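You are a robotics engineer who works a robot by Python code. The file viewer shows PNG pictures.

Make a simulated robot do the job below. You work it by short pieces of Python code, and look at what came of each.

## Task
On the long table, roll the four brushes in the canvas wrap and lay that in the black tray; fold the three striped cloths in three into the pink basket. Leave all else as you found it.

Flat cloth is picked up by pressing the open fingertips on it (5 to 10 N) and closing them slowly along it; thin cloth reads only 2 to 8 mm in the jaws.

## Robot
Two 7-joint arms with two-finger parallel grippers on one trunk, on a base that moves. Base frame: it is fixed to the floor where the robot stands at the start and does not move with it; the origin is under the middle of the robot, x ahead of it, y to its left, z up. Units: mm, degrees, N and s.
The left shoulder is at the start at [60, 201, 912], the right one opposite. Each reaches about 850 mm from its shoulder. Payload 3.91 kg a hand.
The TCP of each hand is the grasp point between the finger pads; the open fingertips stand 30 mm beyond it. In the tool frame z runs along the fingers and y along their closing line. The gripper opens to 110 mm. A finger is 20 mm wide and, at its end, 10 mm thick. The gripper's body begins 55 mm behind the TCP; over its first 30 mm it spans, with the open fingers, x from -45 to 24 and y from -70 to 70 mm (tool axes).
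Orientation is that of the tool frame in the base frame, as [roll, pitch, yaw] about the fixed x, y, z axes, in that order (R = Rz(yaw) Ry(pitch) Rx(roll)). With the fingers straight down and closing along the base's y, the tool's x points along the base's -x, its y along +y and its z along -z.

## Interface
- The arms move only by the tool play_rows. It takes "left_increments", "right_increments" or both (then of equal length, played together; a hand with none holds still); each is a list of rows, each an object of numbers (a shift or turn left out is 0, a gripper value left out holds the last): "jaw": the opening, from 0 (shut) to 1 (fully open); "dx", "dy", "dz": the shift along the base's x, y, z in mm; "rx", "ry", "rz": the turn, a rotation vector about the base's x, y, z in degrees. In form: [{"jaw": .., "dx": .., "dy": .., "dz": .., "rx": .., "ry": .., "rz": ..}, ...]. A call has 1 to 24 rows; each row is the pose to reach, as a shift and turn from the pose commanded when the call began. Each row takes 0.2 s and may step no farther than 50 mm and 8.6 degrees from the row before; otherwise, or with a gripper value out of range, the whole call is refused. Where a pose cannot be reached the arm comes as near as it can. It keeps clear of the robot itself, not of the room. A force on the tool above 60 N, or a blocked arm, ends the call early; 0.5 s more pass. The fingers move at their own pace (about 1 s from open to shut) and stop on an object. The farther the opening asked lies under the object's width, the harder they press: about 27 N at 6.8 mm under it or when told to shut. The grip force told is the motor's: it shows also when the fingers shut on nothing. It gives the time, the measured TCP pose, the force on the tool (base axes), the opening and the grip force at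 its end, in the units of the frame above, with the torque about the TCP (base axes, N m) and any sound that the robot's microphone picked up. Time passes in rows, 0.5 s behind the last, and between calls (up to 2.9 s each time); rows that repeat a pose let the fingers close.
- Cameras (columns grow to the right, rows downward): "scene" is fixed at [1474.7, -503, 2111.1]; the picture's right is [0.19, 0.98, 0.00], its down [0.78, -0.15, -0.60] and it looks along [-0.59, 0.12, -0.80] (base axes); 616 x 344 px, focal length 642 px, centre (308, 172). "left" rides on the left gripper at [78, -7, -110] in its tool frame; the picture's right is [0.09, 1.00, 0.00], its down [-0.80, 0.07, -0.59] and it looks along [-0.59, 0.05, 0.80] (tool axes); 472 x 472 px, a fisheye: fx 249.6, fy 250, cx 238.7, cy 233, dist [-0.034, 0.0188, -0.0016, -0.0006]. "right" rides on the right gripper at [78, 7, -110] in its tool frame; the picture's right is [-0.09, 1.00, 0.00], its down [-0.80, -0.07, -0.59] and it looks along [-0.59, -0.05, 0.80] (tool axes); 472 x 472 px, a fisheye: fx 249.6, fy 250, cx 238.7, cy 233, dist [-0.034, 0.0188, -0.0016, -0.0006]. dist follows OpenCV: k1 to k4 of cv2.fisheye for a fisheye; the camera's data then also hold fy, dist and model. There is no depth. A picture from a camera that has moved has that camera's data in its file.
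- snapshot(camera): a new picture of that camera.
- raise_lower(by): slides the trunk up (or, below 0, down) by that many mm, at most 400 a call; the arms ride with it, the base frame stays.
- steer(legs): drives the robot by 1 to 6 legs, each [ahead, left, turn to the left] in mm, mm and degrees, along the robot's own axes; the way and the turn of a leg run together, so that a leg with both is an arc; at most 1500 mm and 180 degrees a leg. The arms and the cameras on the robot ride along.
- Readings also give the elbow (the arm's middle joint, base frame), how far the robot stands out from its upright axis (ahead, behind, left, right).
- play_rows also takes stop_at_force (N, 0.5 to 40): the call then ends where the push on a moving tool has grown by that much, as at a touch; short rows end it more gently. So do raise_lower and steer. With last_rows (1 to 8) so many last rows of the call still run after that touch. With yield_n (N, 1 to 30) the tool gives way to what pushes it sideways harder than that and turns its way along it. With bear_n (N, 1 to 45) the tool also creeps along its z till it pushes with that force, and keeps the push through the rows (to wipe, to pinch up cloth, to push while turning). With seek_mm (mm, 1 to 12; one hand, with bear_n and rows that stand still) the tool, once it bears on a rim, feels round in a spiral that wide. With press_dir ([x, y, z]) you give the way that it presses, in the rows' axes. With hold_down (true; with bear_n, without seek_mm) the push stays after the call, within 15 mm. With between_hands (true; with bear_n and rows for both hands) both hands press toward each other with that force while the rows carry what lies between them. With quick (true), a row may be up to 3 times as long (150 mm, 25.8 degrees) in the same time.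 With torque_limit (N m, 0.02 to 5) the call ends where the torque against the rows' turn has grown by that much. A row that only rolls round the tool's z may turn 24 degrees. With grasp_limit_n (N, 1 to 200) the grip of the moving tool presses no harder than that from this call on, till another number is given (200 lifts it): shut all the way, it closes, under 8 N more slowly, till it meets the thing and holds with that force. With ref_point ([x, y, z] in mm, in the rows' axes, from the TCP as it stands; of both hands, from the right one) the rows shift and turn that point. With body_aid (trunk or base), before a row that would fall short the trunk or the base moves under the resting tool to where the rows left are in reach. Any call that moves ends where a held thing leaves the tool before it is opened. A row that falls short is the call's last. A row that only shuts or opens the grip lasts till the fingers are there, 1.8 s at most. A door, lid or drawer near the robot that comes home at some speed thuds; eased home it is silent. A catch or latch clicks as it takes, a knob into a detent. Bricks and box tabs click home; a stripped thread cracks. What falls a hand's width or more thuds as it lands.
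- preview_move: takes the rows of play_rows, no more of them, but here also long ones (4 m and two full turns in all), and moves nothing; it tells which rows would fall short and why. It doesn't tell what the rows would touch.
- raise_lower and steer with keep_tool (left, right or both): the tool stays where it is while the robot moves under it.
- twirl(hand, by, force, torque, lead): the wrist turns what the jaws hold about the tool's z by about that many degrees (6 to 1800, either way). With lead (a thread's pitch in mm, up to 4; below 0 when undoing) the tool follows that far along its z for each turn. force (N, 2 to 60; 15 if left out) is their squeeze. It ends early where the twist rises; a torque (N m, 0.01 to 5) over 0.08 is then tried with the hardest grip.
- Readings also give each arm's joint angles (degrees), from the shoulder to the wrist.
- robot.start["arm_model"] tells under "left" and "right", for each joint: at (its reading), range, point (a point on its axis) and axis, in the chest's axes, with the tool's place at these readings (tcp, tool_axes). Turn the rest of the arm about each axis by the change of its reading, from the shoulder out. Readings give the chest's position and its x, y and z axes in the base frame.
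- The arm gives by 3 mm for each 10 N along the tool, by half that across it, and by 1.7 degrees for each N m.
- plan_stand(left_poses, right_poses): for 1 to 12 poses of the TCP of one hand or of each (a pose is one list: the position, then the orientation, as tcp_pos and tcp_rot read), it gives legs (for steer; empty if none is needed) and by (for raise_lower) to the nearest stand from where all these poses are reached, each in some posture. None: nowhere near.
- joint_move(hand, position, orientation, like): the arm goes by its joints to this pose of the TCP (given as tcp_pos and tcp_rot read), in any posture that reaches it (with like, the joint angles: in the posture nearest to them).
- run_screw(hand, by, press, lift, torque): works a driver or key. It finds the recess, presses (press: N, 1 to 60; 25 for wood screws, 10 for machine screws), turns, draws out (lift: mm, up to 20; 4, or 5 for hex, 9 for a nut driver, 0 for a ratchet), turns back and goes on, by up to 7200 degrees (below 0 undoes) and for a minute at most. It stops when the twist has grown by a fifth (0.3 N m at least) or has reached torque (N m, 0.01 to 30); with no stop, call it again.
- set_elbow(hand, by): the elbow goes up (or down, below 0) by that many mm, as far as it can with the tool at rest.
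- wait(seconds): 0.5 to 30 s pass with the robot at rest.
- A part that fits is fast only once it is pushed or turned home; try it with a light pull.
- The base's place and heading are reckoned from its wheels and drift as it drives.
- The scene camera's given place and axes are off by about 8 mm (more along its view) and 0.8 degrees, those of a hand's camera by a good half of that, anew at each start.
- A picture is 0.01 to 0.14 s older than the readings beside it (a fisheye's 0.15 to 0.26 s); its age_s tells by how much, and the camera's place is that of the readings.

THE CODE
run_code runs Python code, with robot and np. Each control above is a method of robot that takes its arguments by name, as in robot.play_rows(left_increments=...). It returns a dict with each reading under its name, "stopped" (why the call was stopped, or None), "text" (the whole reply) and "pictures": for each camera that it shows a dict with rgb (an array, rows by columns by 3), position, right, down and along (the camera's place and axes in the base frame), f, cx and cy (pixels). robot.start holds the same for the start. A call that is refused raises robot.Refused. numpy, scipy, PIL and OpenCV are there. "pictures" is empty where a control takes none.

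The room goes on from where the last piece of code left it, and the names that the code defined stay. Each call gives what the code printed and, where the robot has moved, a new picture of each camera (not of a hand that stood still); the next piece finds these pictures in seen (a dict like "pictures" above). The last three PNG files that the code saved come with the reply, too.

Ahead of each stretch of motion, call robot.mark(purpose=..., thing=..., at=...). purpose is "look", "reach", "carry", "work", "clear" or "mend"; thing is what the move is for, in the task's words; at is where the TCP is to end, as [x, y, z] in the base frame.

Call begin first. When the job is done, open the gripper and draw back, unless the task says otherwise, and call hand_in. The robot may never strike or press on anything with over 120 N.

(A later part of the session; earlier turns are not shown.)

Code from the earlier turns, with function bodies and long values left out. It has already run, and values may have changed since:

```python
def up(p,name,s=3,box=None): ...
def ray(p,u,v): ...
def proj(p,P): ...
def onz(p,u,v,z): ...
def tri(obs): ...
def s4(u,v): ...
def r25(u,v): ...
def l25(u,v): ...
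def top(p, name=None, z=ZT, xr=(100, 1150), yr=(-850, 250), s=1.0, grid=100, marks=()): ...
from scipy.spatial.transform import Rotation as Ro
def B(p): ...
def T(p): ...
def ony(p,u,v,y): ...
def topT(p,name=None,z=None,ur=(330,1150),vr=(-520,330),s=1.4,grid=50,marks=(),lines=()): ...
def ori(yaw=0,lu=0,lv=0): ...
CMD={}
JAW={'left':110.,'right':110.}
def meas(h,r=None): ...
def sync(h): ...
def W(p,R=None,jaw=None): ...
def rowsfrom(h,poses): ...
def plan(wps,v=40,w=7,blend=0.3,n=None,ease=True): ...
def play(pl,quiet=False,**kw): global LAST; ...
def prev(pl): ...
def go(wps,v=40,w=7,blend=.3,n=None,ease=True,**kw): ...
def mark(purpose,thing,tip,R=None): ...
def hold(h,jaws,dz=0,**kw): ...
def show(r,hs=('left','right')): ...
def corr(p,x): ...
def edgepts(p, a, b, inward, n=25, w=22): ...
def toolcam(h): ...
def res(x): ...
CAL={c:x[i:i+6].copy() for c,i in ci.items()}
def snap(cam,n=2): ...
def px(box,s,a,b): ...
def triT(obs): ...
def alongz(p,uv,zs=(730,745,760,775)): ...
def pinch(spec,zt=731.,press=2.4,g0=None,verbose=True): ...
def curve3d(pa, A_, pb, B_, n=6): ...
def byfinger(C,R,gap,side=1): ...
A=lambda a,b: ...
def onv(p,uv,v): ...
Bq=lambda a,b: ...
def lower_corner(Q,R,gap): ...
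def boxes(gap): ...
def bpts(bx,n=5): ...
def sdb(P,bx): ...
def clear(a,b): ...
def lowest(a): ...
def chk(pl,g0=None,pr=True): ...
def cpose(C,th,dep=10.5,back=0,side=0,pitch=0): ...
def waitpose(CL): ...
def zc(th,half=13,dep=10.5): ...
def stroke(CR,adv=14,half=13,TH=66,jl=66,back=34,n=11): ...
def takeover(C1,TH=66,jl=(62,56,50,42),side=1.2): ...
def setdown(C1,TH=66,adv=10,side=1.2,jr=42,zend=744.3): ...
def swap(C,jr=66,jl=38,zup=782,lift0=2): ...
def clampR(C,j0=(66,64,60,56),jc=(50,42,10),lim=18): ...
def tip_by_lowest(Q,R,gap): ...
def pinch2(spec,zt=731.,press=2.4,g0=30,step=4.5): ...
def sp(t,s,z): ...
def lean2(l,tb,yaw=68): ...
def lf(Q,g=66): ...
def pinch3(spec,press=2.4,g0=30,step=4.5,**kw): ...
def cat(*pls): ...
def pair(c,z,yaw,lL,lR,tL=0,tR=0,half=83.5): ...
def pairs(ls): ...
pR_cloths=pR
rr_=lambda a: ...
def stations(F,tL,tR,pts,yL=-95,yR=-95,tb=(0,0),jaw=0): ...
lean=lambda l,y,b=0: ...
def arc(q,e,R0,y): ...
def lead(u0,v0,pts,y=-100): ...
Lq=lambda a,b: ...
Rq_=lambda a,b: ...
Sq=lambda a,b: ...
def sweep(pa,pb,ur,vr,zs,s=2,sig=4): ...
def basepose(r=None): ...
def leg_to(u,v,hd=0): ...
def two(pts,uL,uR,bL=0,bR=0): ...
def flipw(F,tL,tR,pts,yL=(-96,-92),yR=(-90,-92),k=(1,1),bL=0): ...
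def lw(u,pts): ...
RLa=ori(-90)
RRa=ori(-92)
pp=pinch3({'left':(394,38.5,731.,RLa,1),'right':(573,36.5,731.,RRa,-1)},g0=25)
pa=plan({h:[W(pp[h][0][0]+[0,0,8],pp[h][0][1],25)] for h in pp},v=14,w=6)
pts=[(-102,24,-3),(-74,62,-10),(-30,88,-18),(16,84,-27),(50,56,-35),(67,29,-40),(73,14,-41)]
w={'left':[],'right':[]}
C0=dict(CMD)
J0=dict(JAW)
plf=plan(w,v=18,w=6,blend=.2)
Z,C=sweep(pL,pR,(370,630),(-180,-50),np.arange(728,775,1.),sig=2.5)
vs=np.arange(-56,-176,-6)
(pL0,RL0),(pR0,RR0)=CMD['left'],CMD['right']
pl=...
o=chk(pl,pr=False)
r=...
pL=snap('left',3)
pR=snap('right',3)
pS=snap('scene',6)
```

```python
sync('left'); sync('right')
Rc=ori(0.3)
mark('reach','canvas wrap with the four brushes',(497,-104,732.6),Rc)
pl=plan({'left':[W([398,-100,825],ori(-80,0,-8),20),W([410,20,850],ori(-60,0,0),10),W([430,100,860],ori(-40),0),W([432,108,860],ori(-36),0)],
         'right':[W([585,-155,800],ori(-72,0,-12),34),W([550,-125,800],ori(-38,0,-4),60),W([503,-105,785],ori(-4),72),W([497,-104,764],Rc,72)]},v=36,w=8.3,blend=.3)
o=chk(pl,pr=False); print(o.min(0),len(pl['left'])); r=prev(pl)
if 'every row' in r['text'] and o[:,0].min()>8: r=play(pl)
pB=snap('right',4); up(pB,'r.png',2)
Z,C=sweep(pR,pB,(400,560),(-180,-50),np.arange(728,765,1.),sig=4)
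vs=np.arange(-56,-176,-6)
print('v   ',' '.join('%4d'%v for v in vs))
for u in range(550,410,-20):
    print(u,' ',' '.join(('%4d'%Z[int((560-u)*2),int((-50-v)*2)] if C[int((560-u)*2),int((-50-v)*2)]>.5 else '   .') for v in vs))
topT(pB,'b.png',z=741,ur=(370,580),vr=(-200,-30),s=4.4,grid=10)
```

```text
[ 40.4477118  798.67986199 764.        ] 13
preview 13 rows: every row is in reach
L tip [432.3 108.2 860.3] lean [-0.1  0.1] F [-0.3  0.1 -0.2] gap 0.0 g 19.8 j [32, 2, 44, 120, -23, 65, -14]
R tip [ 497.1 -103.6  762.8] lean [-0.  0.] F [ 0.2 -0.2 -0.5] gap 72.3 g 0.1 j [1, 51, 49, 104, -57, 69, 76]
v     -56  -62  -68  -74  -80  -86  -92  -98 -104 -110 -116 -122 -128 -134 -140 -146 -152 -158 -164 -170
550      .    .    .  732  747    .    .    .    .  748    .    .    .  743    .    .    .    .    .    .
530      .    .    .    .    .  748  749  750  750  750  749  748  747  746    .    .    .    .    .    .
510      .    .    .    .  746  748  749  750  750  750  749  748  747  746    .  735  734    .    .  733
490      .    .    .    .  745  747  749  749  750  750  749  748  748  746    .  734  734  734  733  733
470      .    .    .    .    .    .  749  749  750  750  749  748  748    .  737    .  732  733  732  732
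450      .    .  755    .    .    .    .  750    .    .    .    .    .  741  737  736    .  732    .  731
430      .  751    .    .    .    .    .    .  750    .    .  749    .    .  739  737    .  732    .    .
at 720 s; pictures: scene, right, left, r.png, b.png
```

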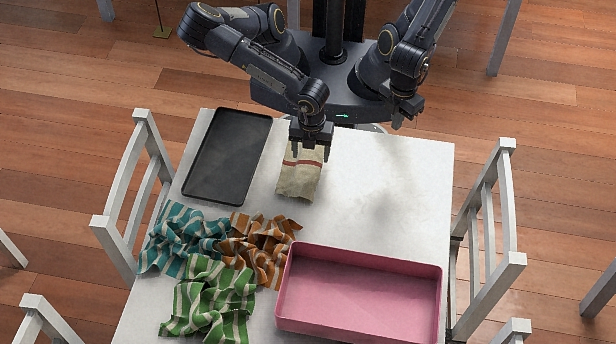

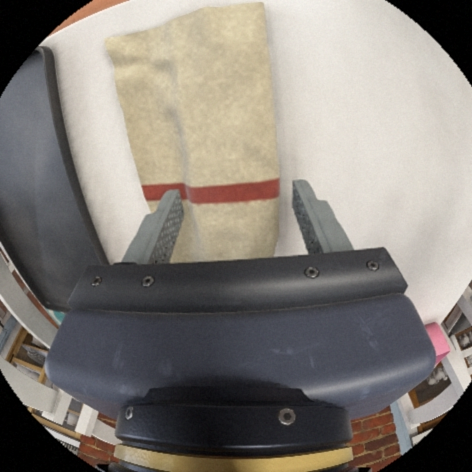

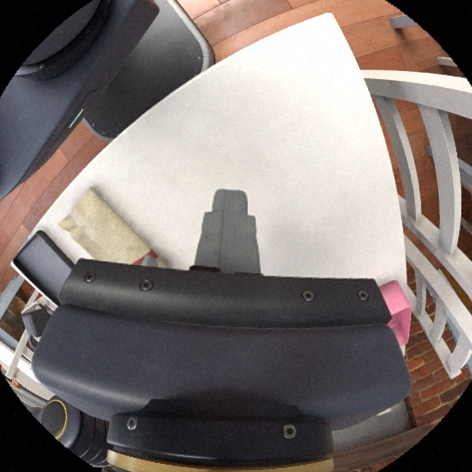

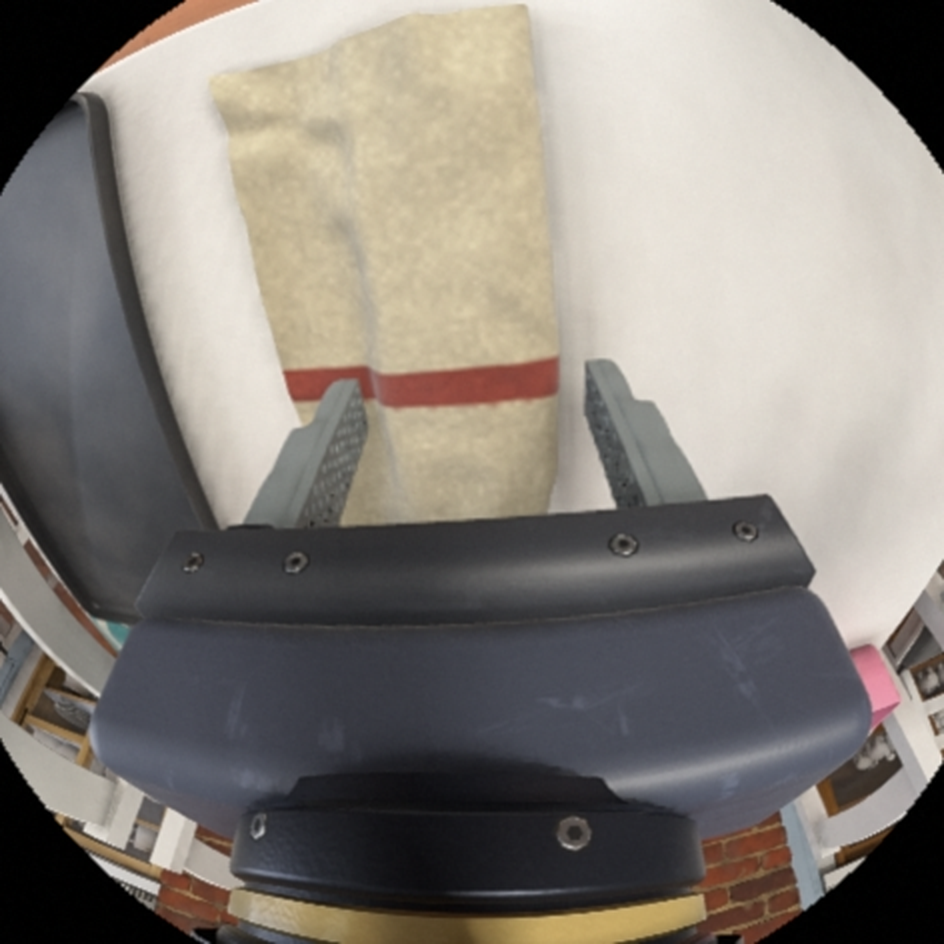

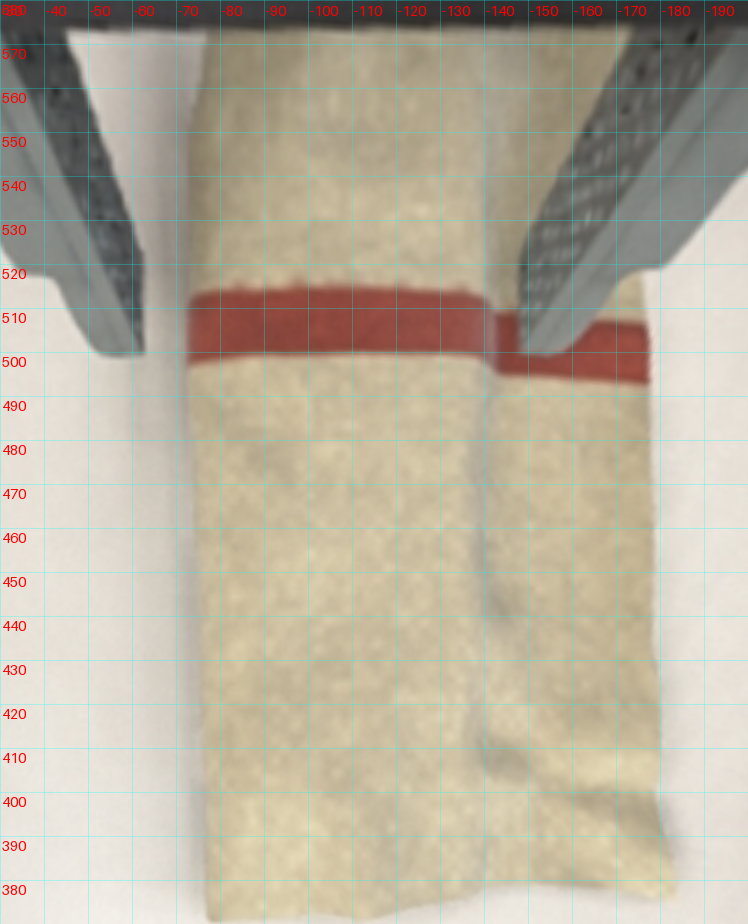

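```python
cc=np.array([497,-105,732.6]); Rt=ori(-2)
pa=plan({'right':[W(cc+[0,0,12],Rc,72),W(cc+[0,0,0.6],Rc,71)]},v=10)
pa=cat(pa,{'right':[(cc+[0,0,.5],Rc,58)]})
# the carry, planned from the clamp pose
C0=dict(CMD); CMD['right']=(cc,Rc); J0=dict(JAW); JAW['right']=40
pc=plan({'right':[W([498,-112,748],Rc),W([501,-140,762],Rc),W([507,-225,765],ori(-1)),W([510,-272,763],Rt),W([512,-310,749],Rt),W([513,-338,738.5],Rt),W([513,-341,737.2],Rt)]},v=24,w=3,blend=.4)
CMD.update(C0); JAW.update(J0)
print(len(pc['right']),[tuple(p[0][1:].round()) for p in pc['right']])
r=prev(cat(pa,pc))
if 'every row' in r['text']:
    r=play(pa,grasp_limit_n=200,quiet=True)
    r=play({'right':[(cc,Rc,40)]},grasp_limit_n=15)
    if r['right_grasp_force']<10 and not r['stopped']:
        r=play({'right':[(cc+[0,0,.5],Rc,None)]*2})
    if 46<r['right_finger_gap']<56 and r['right_grasp_force']>9:
        mark('carry','canvas wrap with the four brushes',(513,-341,737.2),Rt)
        r=play(pc)
        pE=corr(r['pictures']['right'],CAL['right']) if 'right' in r['pictures'] else None
        p,Rr=CMD['right']
        mark('clear','canvas wrap',p+[0,0,60],Rr)
        r=play({'right':[(p,Rr,64)]},grasp_limit_n=200)
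pR=snap('right',2); up(pR,'r.png',2)
pS=snap('scene',3); up(pS,'c.png',6,(160,95,290,225))
```

```text
13 [(np.float64(-111.0), np.float64(743.0)), (np.float64(-127.0), np.float64(755.0)), (np.float64(-148.0), np.float64(761.0)), (np.float64(-169.0), np.float64(763.0)), (np.float64(-191.0), np.float64(764.0)), (np.float64(-213.0), np.float64(764.0)), (np.float64(-235.0), np.float64(764.0)), (np.float64(-257.0), np.float64(763.0)), (np.float64(-278.0), np.float64(760.0)), (np.float64(-299.0), np.float64(753.0)), (np.float64(-319.0), np.float64(745.0)), (np.float64(-334.0), np.float64(740.0)), (np.float64(-341.0), np.float64(737.0))]
preview 19 rows: every row is in reach
L tip [432.3 108.2 860.2] lean [-0.1  0.2] F [-0.3 -0.  -0.2] gap 0.0 g 19.9 j [32, 2, 44, 120, -23, 65, -14]
R tip [ 497.4 -104.3  733.1] lean [-0.2  0.1] F [-0.2  0.3  3.5] gap 50.2 g 13.8 j [2, 54, 47, 105, -61, 66, 78]
L tip [432.3 107.8 860.5] lean [-0.1  0.1] F [-0.3 -0.  -0.2] gap 0.0 g 19.7 j [32, 2, 44, 120, -23, 65, -14]
R tip [ 503.  -158.2  761.3] lean [-0.2 -0.1] F [-0.2 -0.3 -0.1] gap 40.3 g 0.1 j [11, 47, 51, 108, -57, 68, 70]
  | stopped in row 4 (right hand): the held thing left the tool; the commanded pose is now the measured one
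L tip [432.3 108.  860.6] lean [-0.1  0.1] F [-0.1 -0.   0. ] gap 0.0 g 20.1 j [32, 2, 44, 120, -23, 65, -14]
R tip [ 502.8 -158.2  761.6] lean [-0.1 -0.1] F [ 0.3 -0.4 -0.3] gap 64.3 g 0.1 j [11, 47, 51, 108, -57, 68, 70]
at 725 s; pictures: scene, right, r.png, c.png
```

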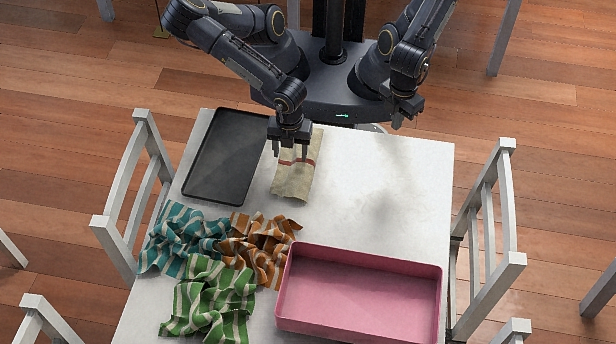

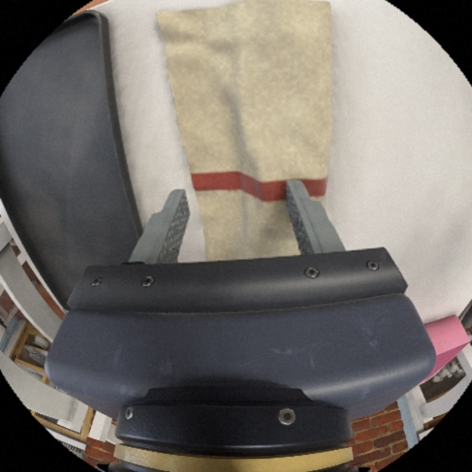

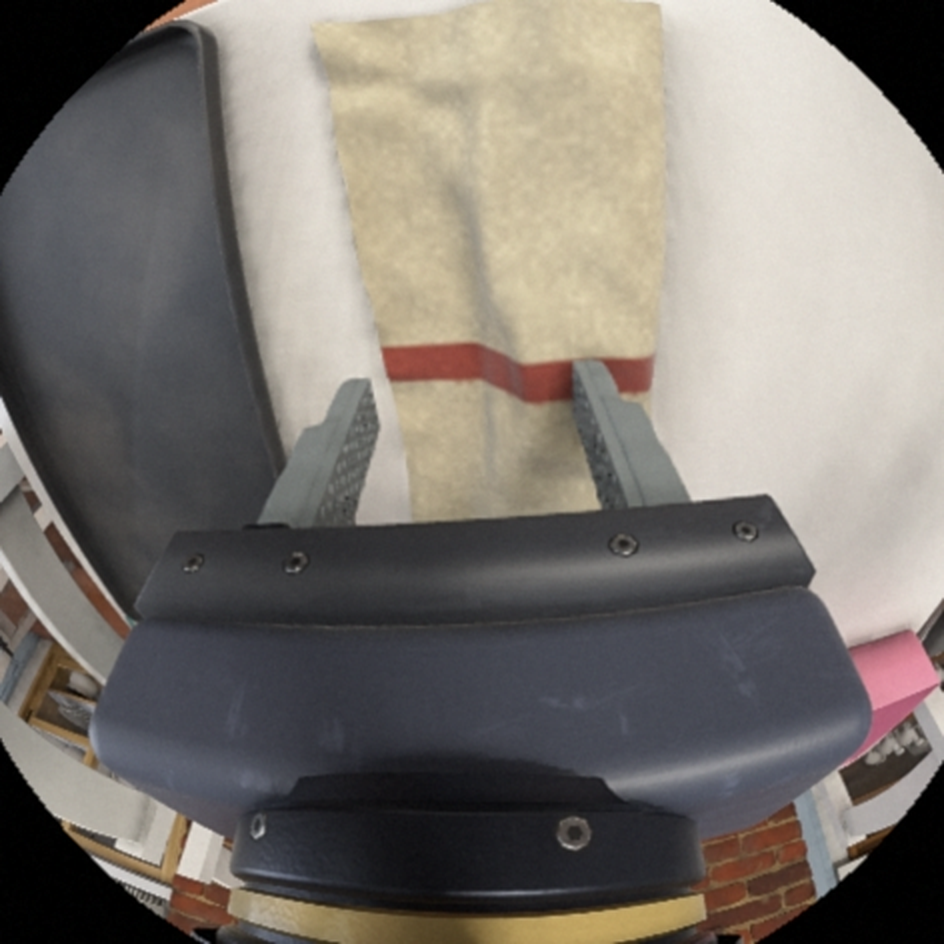

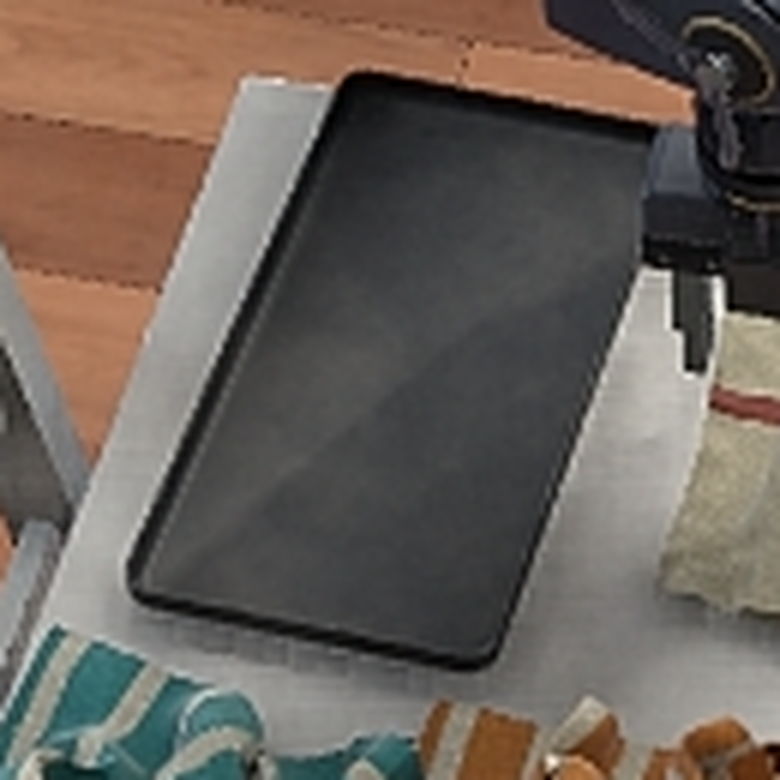

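```python
pB2=snap('right',4)
topT(pB2,'b.png',z=741,ur=(370,580),vr=(-210,-40),s=4.4,grid=10)
pS=snap('scene',6); topT(pS,'a.png',z=741,ur=(350,640),vr=(-220,-40),s=3.4,grid=10)
up(pB2,'c.png',7,(130,150,340,280))
```

```text
at 725 s; pictures: b.png, a.png, c.png
```

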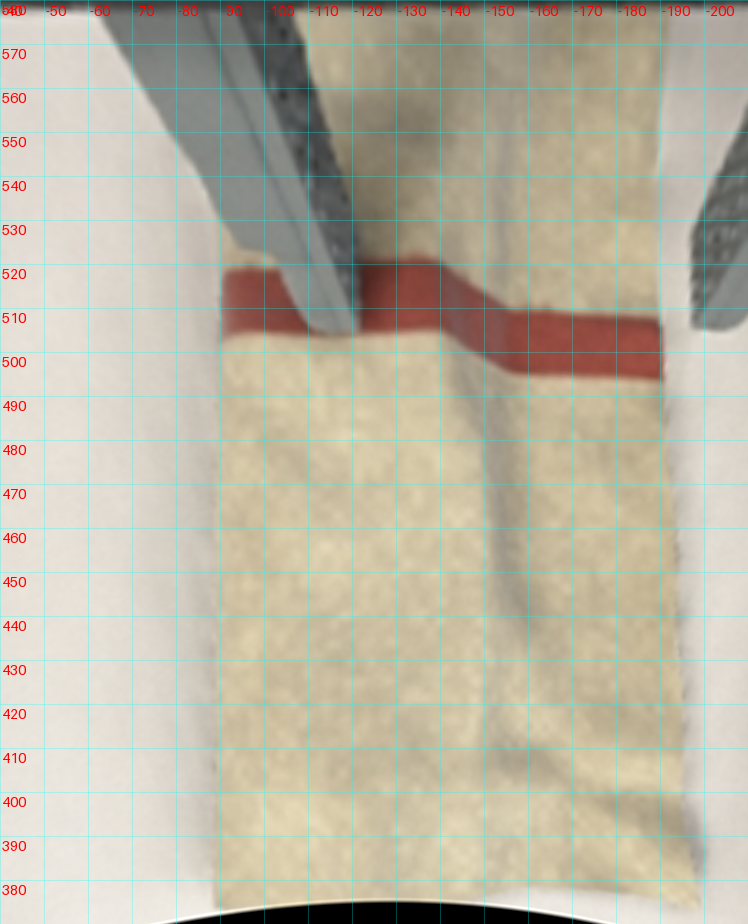

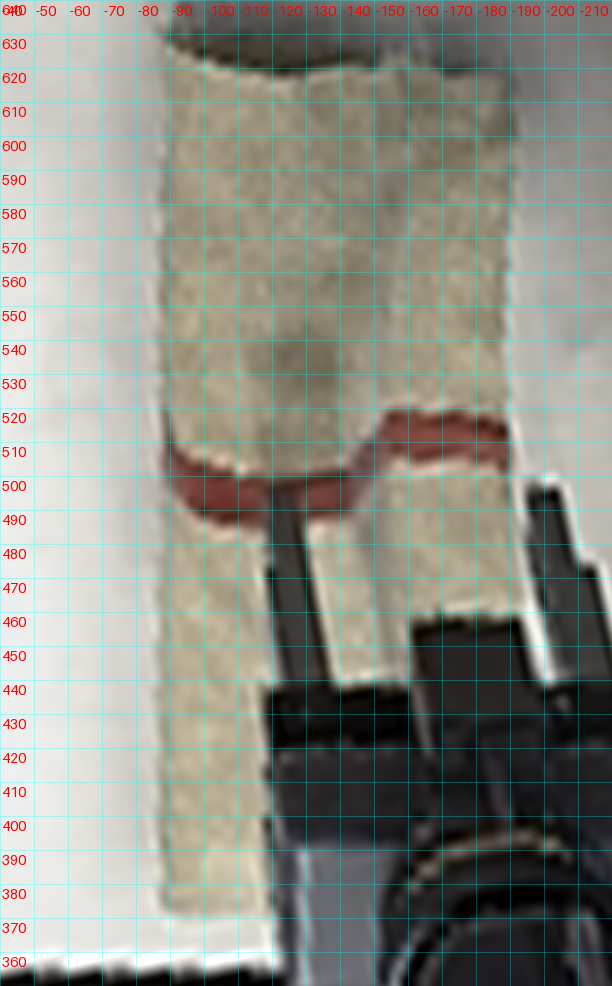

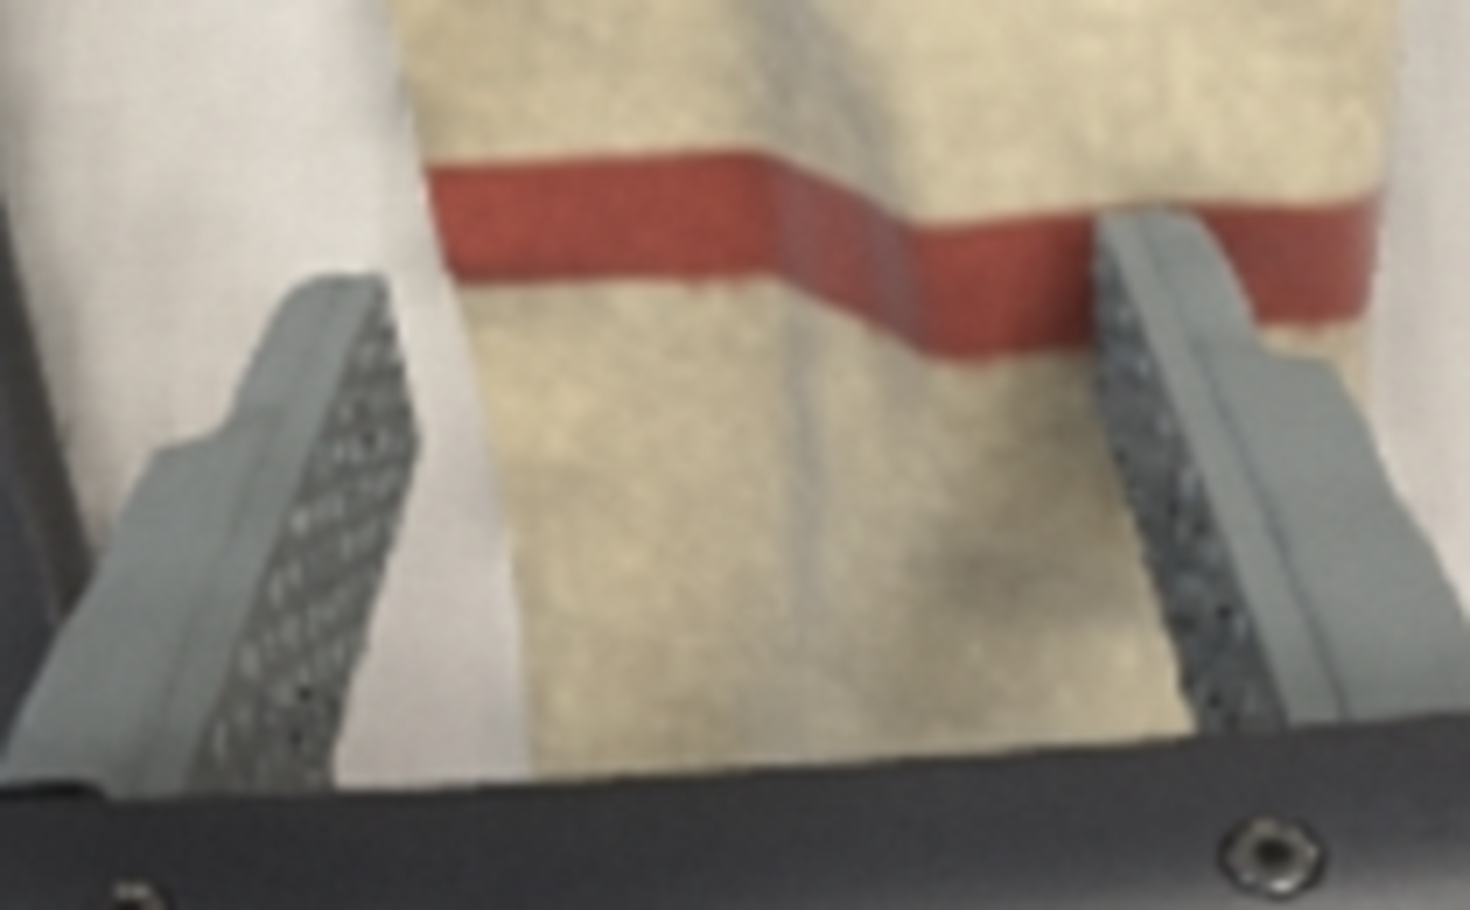

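```python
sync('right')
cc=np.array([497,-120,732.4]); Rc=ori(0)
mark('mend','canvas wrap with the four brushes',cc,Rc)
pa=plan({'right':[W([498,-128,764],Rc,76),W(cc+[0,-1,18],Rc,76),W(cc+[0,-1,0.6],Rc,76)]},v=12,blend=.2)
C0=dict(CMD); CMD['right']=(cc+[0,-1,12],Rc); J0=dict(JAW); JAW['right']=0
pc=plan({'right':[W([499,-135,754],Rc),W([502,-165,761],Rc),W([507,-225,763],ori(-1)),W([510,-272,762],Rt),W([512,-310,749],Rt),W([513,-338,738.5],Rt),W([513,-341,737.2],Rt)]},v=20,w=3,blend=.4)
CMD.update(C0); JAW.update(J0)
print(len(pc['right']))
r=play(pa,grasp_limit_n=200,quiet=True)
r=play({'right':[(cc,Rc,0)]},grasp_limit_n=16)
for k in range(2):
    if r['right_grasp_force']<11 and not r['stopped']:
        r=play({'right':[(cc+[0,0,.6],Rc,None)]*2})
pC=corr(r['pictures']['right'],CAL['right']) if 'right' in r['pictures'] else None
ok=46<r['right_finger_gap']<56 and r['right_grasp_force']>10
if ok:
    mark('carry','canvas wrap with the four brushes',(513,-341,737.2),Rt)
    r=play({'right':[(cc+[0,0,z],Rc,None) for z in (2,5,9,12)]})
    pD=corr(r['pictures']['right'],CAL['right']) if 'right' in r['pictures'] else None
    ok=not r['stopped'] and r['right_finger_gap']>46 and r['right_grasp_force']>10
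    if ok:
        r=play(pc)
p,Rr=CMD['right']
mark('clear','canvas wrap',p+[0,0,60],Rr)
r=play({'right':[(p,Rr,64)]},grasp_limit_n=200)
pR=snap('right',2); up(pR,'r.png',2)
pS=snap('scene',3); up(pS,'c.png',5,(160,95,340,225))
if pC: up(pC,'a.png',4,(130,60,360,280))
```

```text
14
L tip [432.3 108.1 860.5] lean [-0.   0.1] F [-0.2 -0.1  0. ] gap 0.0 g 20.4 j [32, 2, 44, 120, -23, 65, -14]
R tip [ 497.  -119.7  732.3] lean [0.1 0.1] F [-0.1 -0.1  0.1] gap 51.8 g 0.0 j [4, 53, 47, 107, -61, 66, 77]
L tip [432.4 107.  860.7] lean [-0.1  0.1] F [-0.2 -0.1 -0.1] gap 0.0 g 19.8 j [32, 2, 44, 120, -23, 65, -14]
R tip [ 497.3 -125.5  732.7] lean [0.1 0.9] F [ -0.  -12.1   1.2] gap 49.0 g 16.1 j [4, 53, 47, 107, -61, 66, 77]
L tip [432.1 108.4 860.6] lean [-0.   0.1] F [-0.1 -0.  -0.2] gap 0.0 g 19.8 j [32, 2, 44, 120, -23, 65, -14]
R tip [ 496.9 -120.3  743.5] lean [0.1 0.3] F [ 0.3 -0.7 -1. ] gap 48.3 g 14.2 j [4, 52, 48, 106, -59, 67, 76]
L tip [432.2 108.1 860.4] lean [-0.1  0.1] F [-0.2  0.  -0.3] gap 0.0 g 19.7 j [32, 2, 44, 120, -23, 65, -14]
R tip [ 513.9 -340.7  740.5] lean [-0.1  0.3] F [0.3 1.3 9.2] gap 48.0 g 16.1 j [41, 36, 52, 113, -57, 61, 45]
L tip [432.3 107.7 860.7] lean [-0.1  0.1] F [-0.1  0.1 -0.2] gap 0.0 g 19.9 j [32, 2, 44, 120, -23, 65, -14]
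R tip [ 513.7 -341.5  741.7] lean [-0.1  0.3] F [ 0.4  0.1 -0.3] gap 64.0 g 0.3 j [41, 35, 52, 113, -57, 62, 45]
at 736 s; pictures: scene, right, r.png, c.png
```

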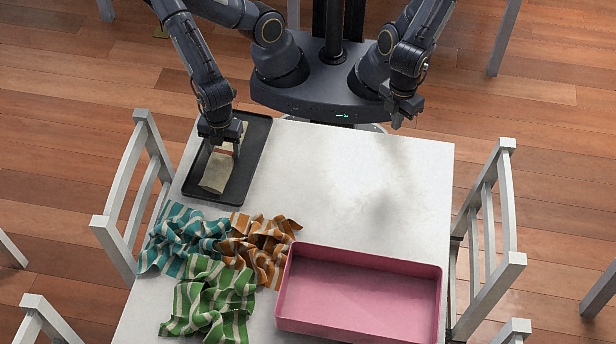

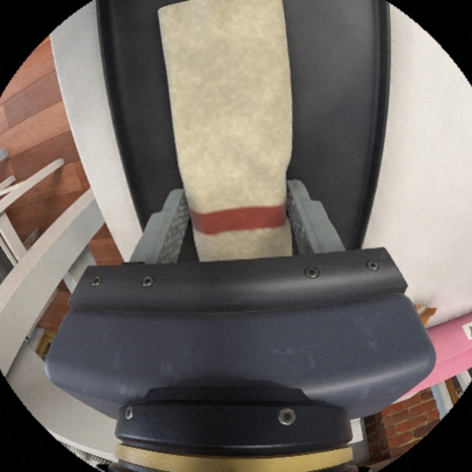

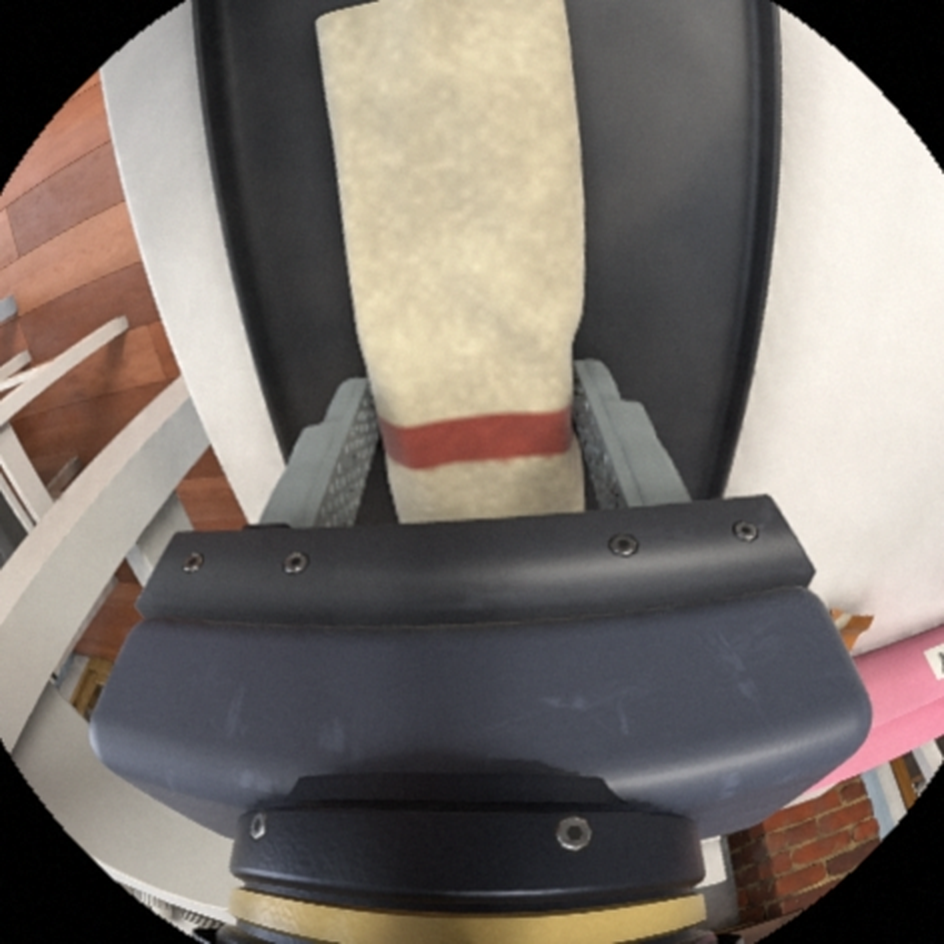

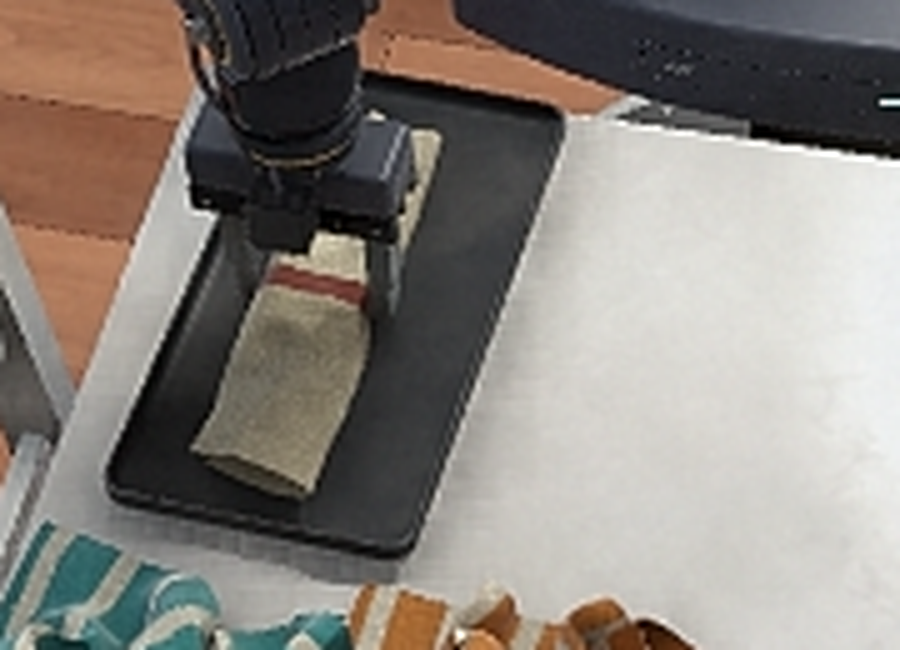

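```python
sync('right'); p,Rr=CMD['right']
mark('clear','canvas wrap',(540,-335,830),Rr)
r=go({'right':[W(p+[0,0,6],Rr,74),W(p+[2,0,36],Rr,74),W([545,-335,830],ori(-2),60)]},v=20)
pR=snap('right',3); up(pR,'r.png',2)
pS=snap('scene',8); topT(pS,'a.png',z=742,ur=(640,1090),vr=(-520,-50),s=2.1,grid=25)
topT(pR_cloths,'b.png',z=742,ur=(640,1090),vr=(-520,-50),s=2.1,grid=25)
print(T(pR_cloths['position']))
```

```text
L tip [432.3 107.7 860.7] lean [-0.1  0.1] F [-0.1 -0.  -0.2] gap 0.0 g 19.4 j [32, 2, 44, 120, -23, 65, -14]
R tip [ 544.5 -334.3  825.2] lean [ 0.2 -0.2] F [ 0.1  0.1 -0.5] gap 61.1 g 0.1 j [38, 31, 57, 102, -47, 74, 38]
[ 595.13959809 -191.77854828 1160.34577071]
at 738 s; pictures: scene, right, r.png, a.png, b.png
```

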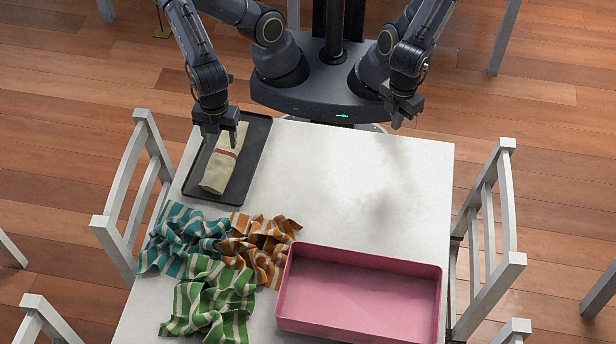

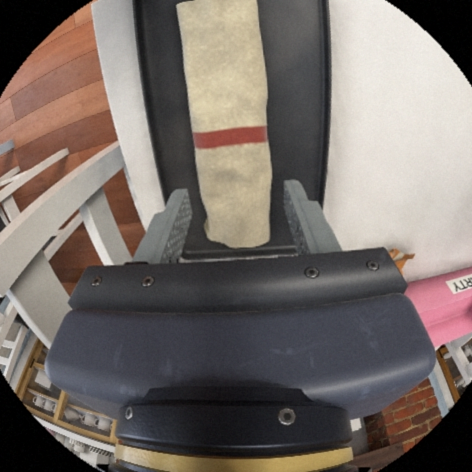

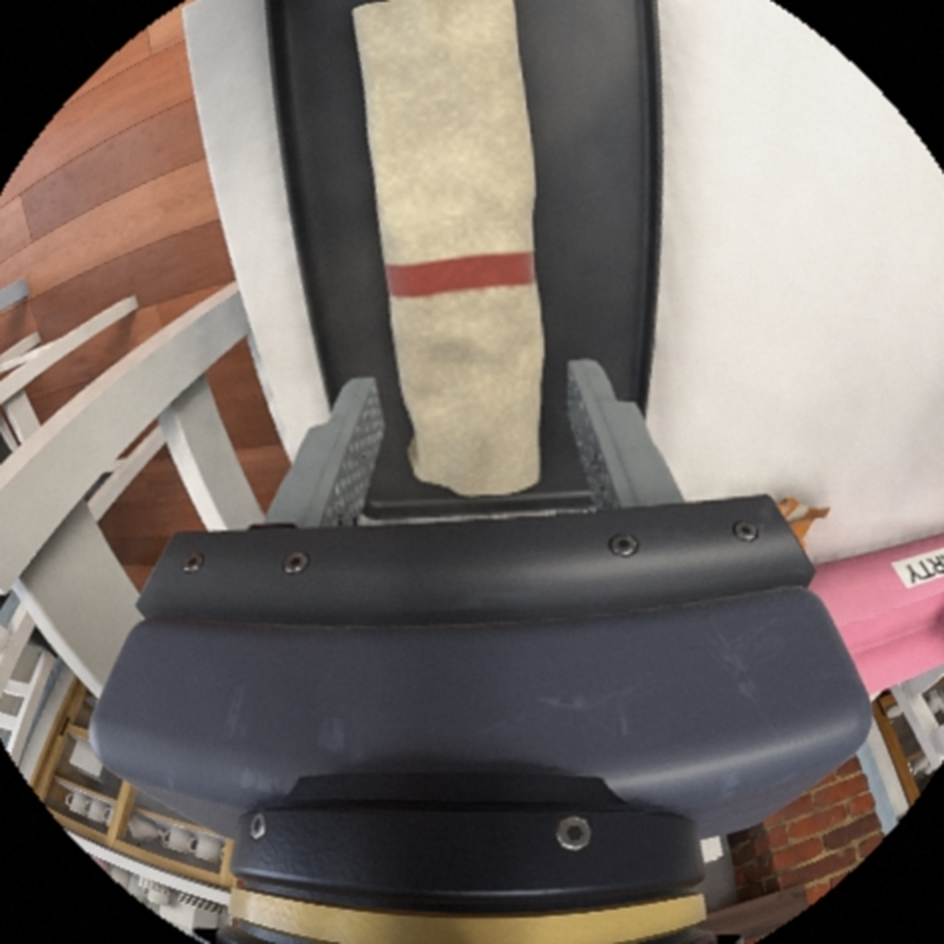

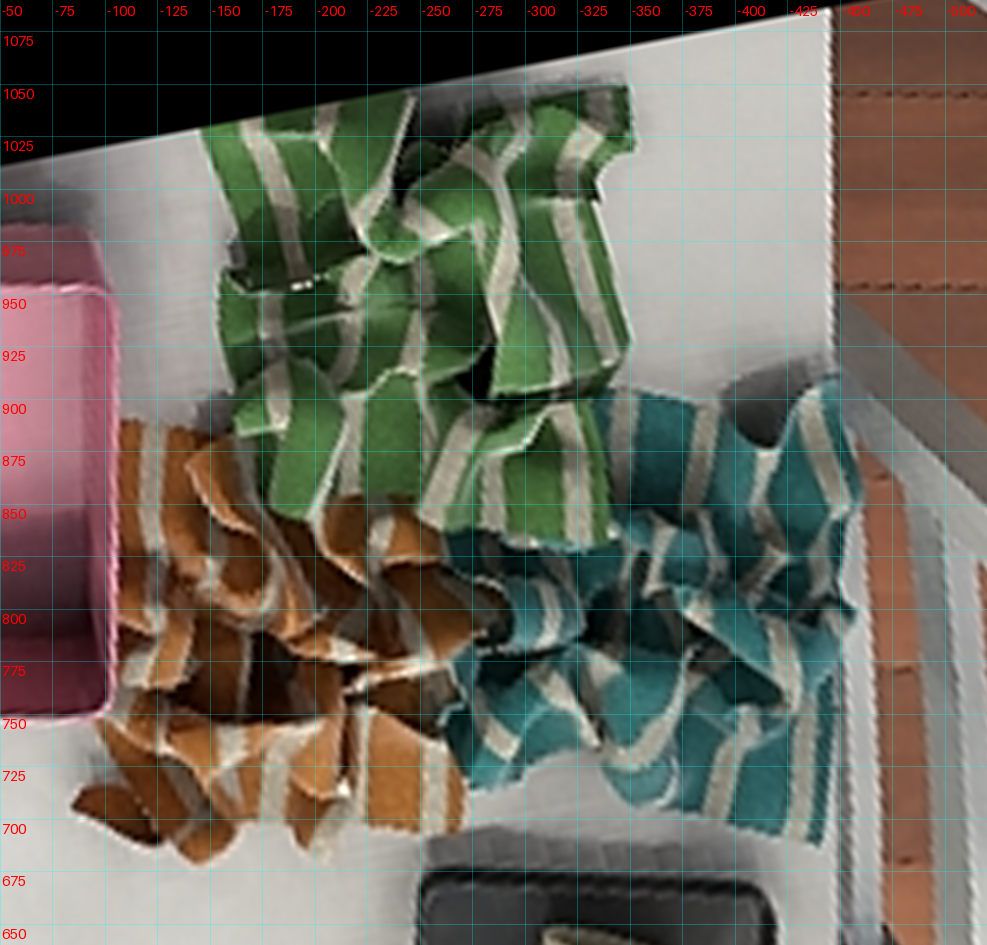

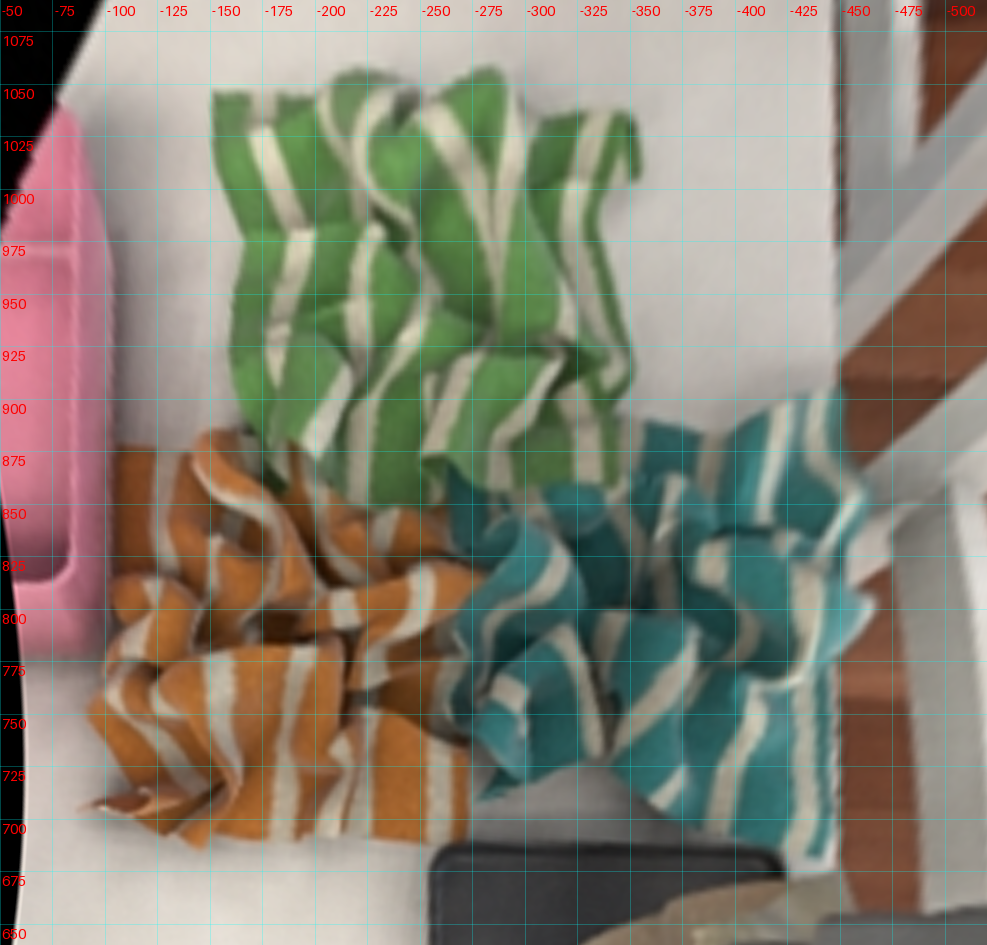

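```python
up(pS,'s.png',4,(220,0,440,150))
up(pS,'a.png',4,(260,225,460,344))
print(r['text'].split('trunk travel')[1][:400])
p0=corr(robot.start['pictures']['scene'],CAL['scene']); up(p0,'b.png',4,(260,0,480,150))
```

```text
left (down, up): [-357.0, 233.0]
robot x, y, heading: [54.3, -139.5, -21.0]
stands out: [500.0, 290.0, 390.0, 480.0]
chest position: [55.4, -138.4, 912.3]
chest axes: [[0.9344, -0.3562, -0.0014], [0.3562, 0.9344, 0.0002], [0.0013, -0.0007, 1.0]]
at 738 s; pictures: s.png, a.png, b.png
```

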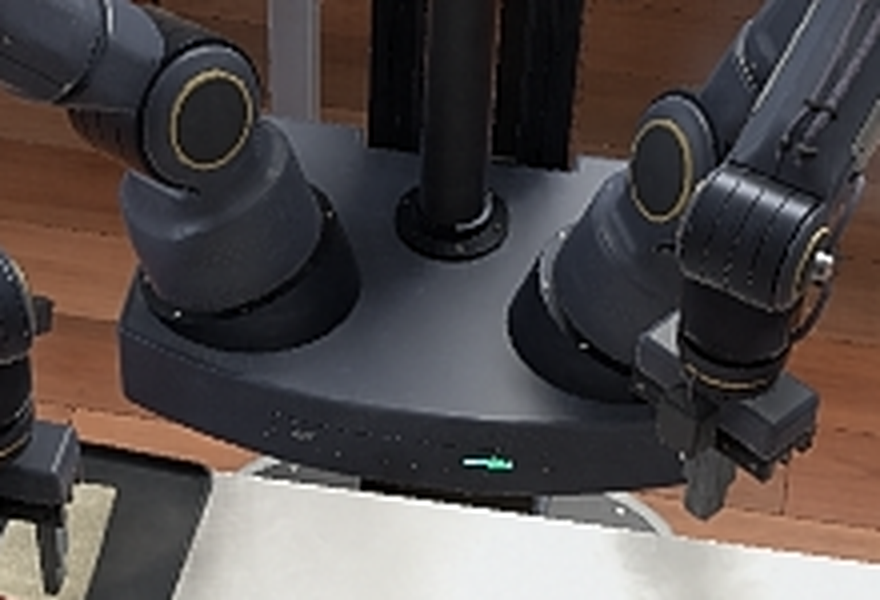

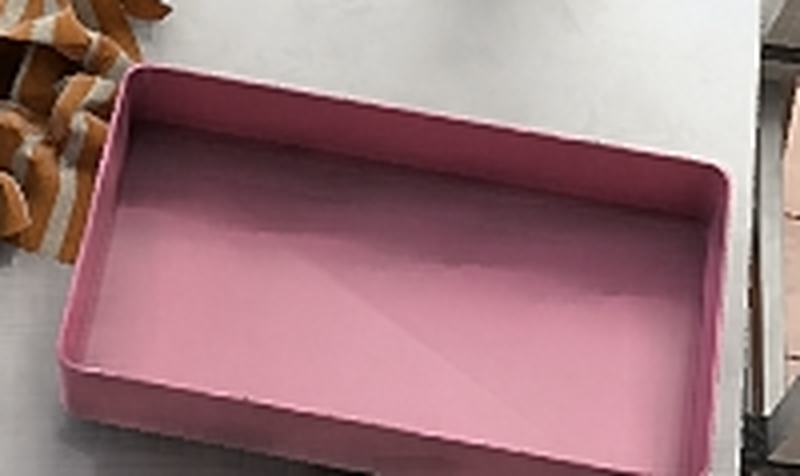

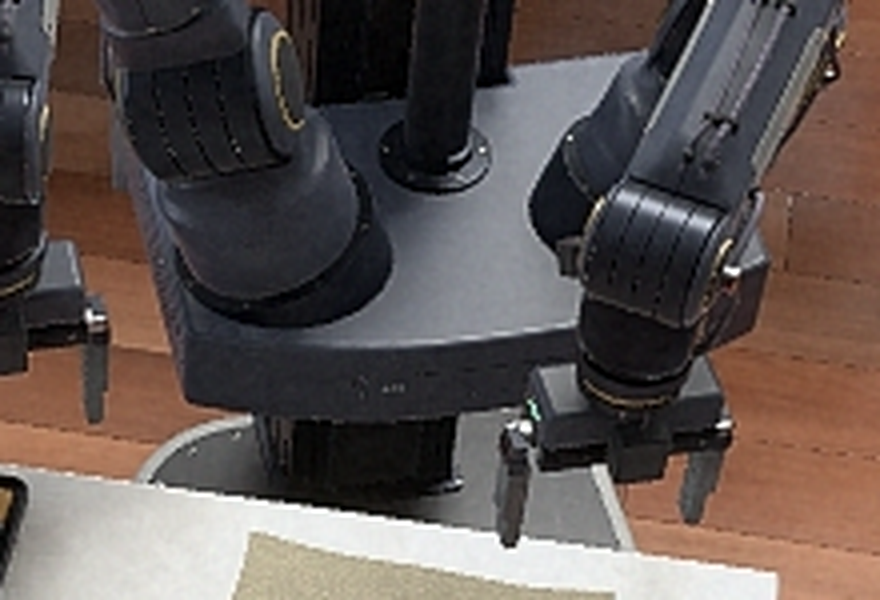

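```python
from scipy.optimize import least_squares
def robotpt(obs):
    def f(q):
        o=[]
        for p,(x,y,h),uv in obs:
            P=Ro.from_euler('z',h,degrees=True).apply(q)+[x,y,0]; o+=list(proj(p,P[None])[0]-uv)
        return o
    s=least_squares(f,[150,-200,720]); return s.x.round(),np.round(s.fun,1)
b0=(-0.3,0.4,-0.4); b1=(54.3,-139.5,-21.0)
print('top',robotpt([(p0,b0,(260+182/4-.5,335/4-.5)),(pS,b1,(220+122/4-.5,325/4-.5))]))
print('bot',robotpt([(p0,b0,(260+186/4-.5,403/4-.5)),(pS,b1,(220+126/4-.5,398/4-.5))]))
print('led',robotpt([(p0,b0,(260+532/4-.5,408/4-.5)),(pS,b1,(220+487/4-.5,462/4-.5))]))
for z in (690,700,710): print('front lower edge mid',z,T(onz(pS,220+400/4,480/4,z)).round())
for z in (750,765,780): print('front upper edge mid',z,T(onz(pS,220+405/4,408/4,z)).round(),'column',T(onz(pS,220+470/4,160/4,z)).round())
Bp=lambda a,b:(260+a/4-.5,225+b/4-.5)
print('near inner bottom',T(onz(pS,*Bp(300,147),733)).round(),T(onz(pS,*Bp(600,200),733)).round(),'far outer bottom',T(onz(pS,*Bp(200,436),730)).round())
print('inner bottom left',T(onz(pS,*Bp(692,330),733)).round(),'right',T(onz(pS,*Bp(105,250),733)).round())
for z in (780,790,800): print(z,'near rim',T(onz(pS,*Bp(300,89),z)).round(),'far rim',T(onz(pS,*Bp(200,390),z)).round(),'left',T(onz(pS,*Bp(722,300),z)).round(),'right',T(onz(pS,*Bp(92,220),z)).round())
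topT(pR_cloths,'b.png',z=790,ur=(700,1050),vr=(-200,100),s=2.1,grid=25)
```

```text
top (array([ 111., -231.,  724.]), array([-0.1, -0.6, -0.1,  0.6]))
bot (array([ 122., -228.,  659.]), array([-0. , -0.1, -0. ,  0.1]))
led (array([113.,  55., 615.]), array([-0.7, -4.5, -0.5,  4.4]))
front lower edge mid 690 [ 296. -109.  690.]
front lower edge mid 700 [ 304. -108.  700.]
front lower edge mid 710 [ 313. -107.  710.]
front upper edge mid 750 [ 279. -110.  750.] column [   4. -105.  750.]
front upper edge mid 765 [ 293. -108.  765.] column [  21. -103.  765.]
front upper edge mid 780 [ 307. -106.  780.] column [  38. -102.  780.]
near inner bottom [782.  10. 733.] [784. 194. 733.] far outer bottom [975. -16. 730.]
inner bottom left [859. 254. 733.] right [873. -92. 733.]
780 near rim [770.   6. 780.] far rim [970. -18. 780.] left [861. 263. 780.] right [879. -98. 780.]
790 near rim [776.   6. 790.] far rim [975. -17. 790.] left [866. 262. 790.] right [884. -97. 790.]
800 near rim [782.   7. 800.] far rim [979. -17. 800.] left [871. 260. 800.] right [889. -96. 800.]
at 738 s; pictures: b.png
```

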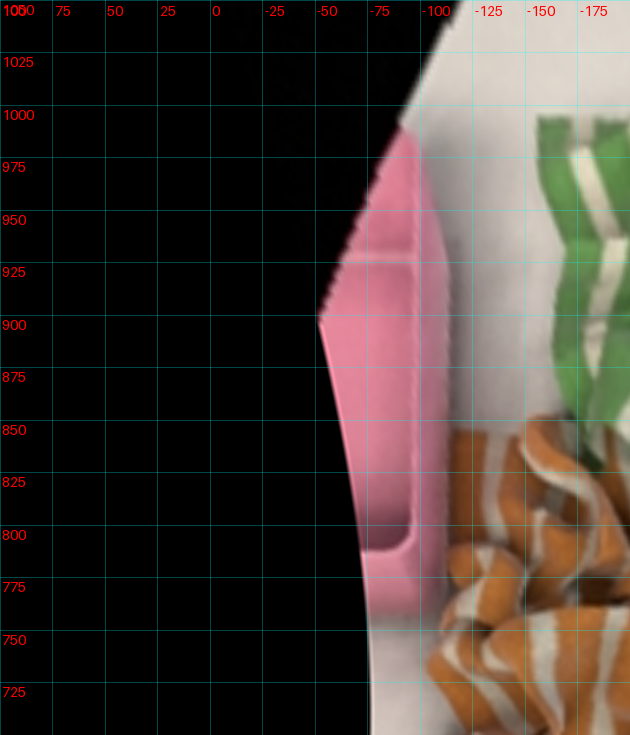

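```python
pL=snap('left',3); up(pL,'a.png',4,(0,0,240,240)); print(T(pL['position']))
g=pL['rgb'].astype(int); m=(g[...,1]>170)&(g[...,1]-g[...,0]>25); m[:, 150:]=0; m[200:]=0
ys,xs=np.nonzero(m); print(xs.mean(),ys.mean(),len(xs))
print(triT([(pL,(xs.mean(),ys.mean())),(pS,(220+487/4-.5,462/4-.5))]))
```

```text
[ 366.87120497  154.38681282 1003.47670131]
79.33333333333333 113.0 3
(array([276.3, -47.1, 699.9]), [3.7, 3.7])
at 738 s; pictures: a.png
```

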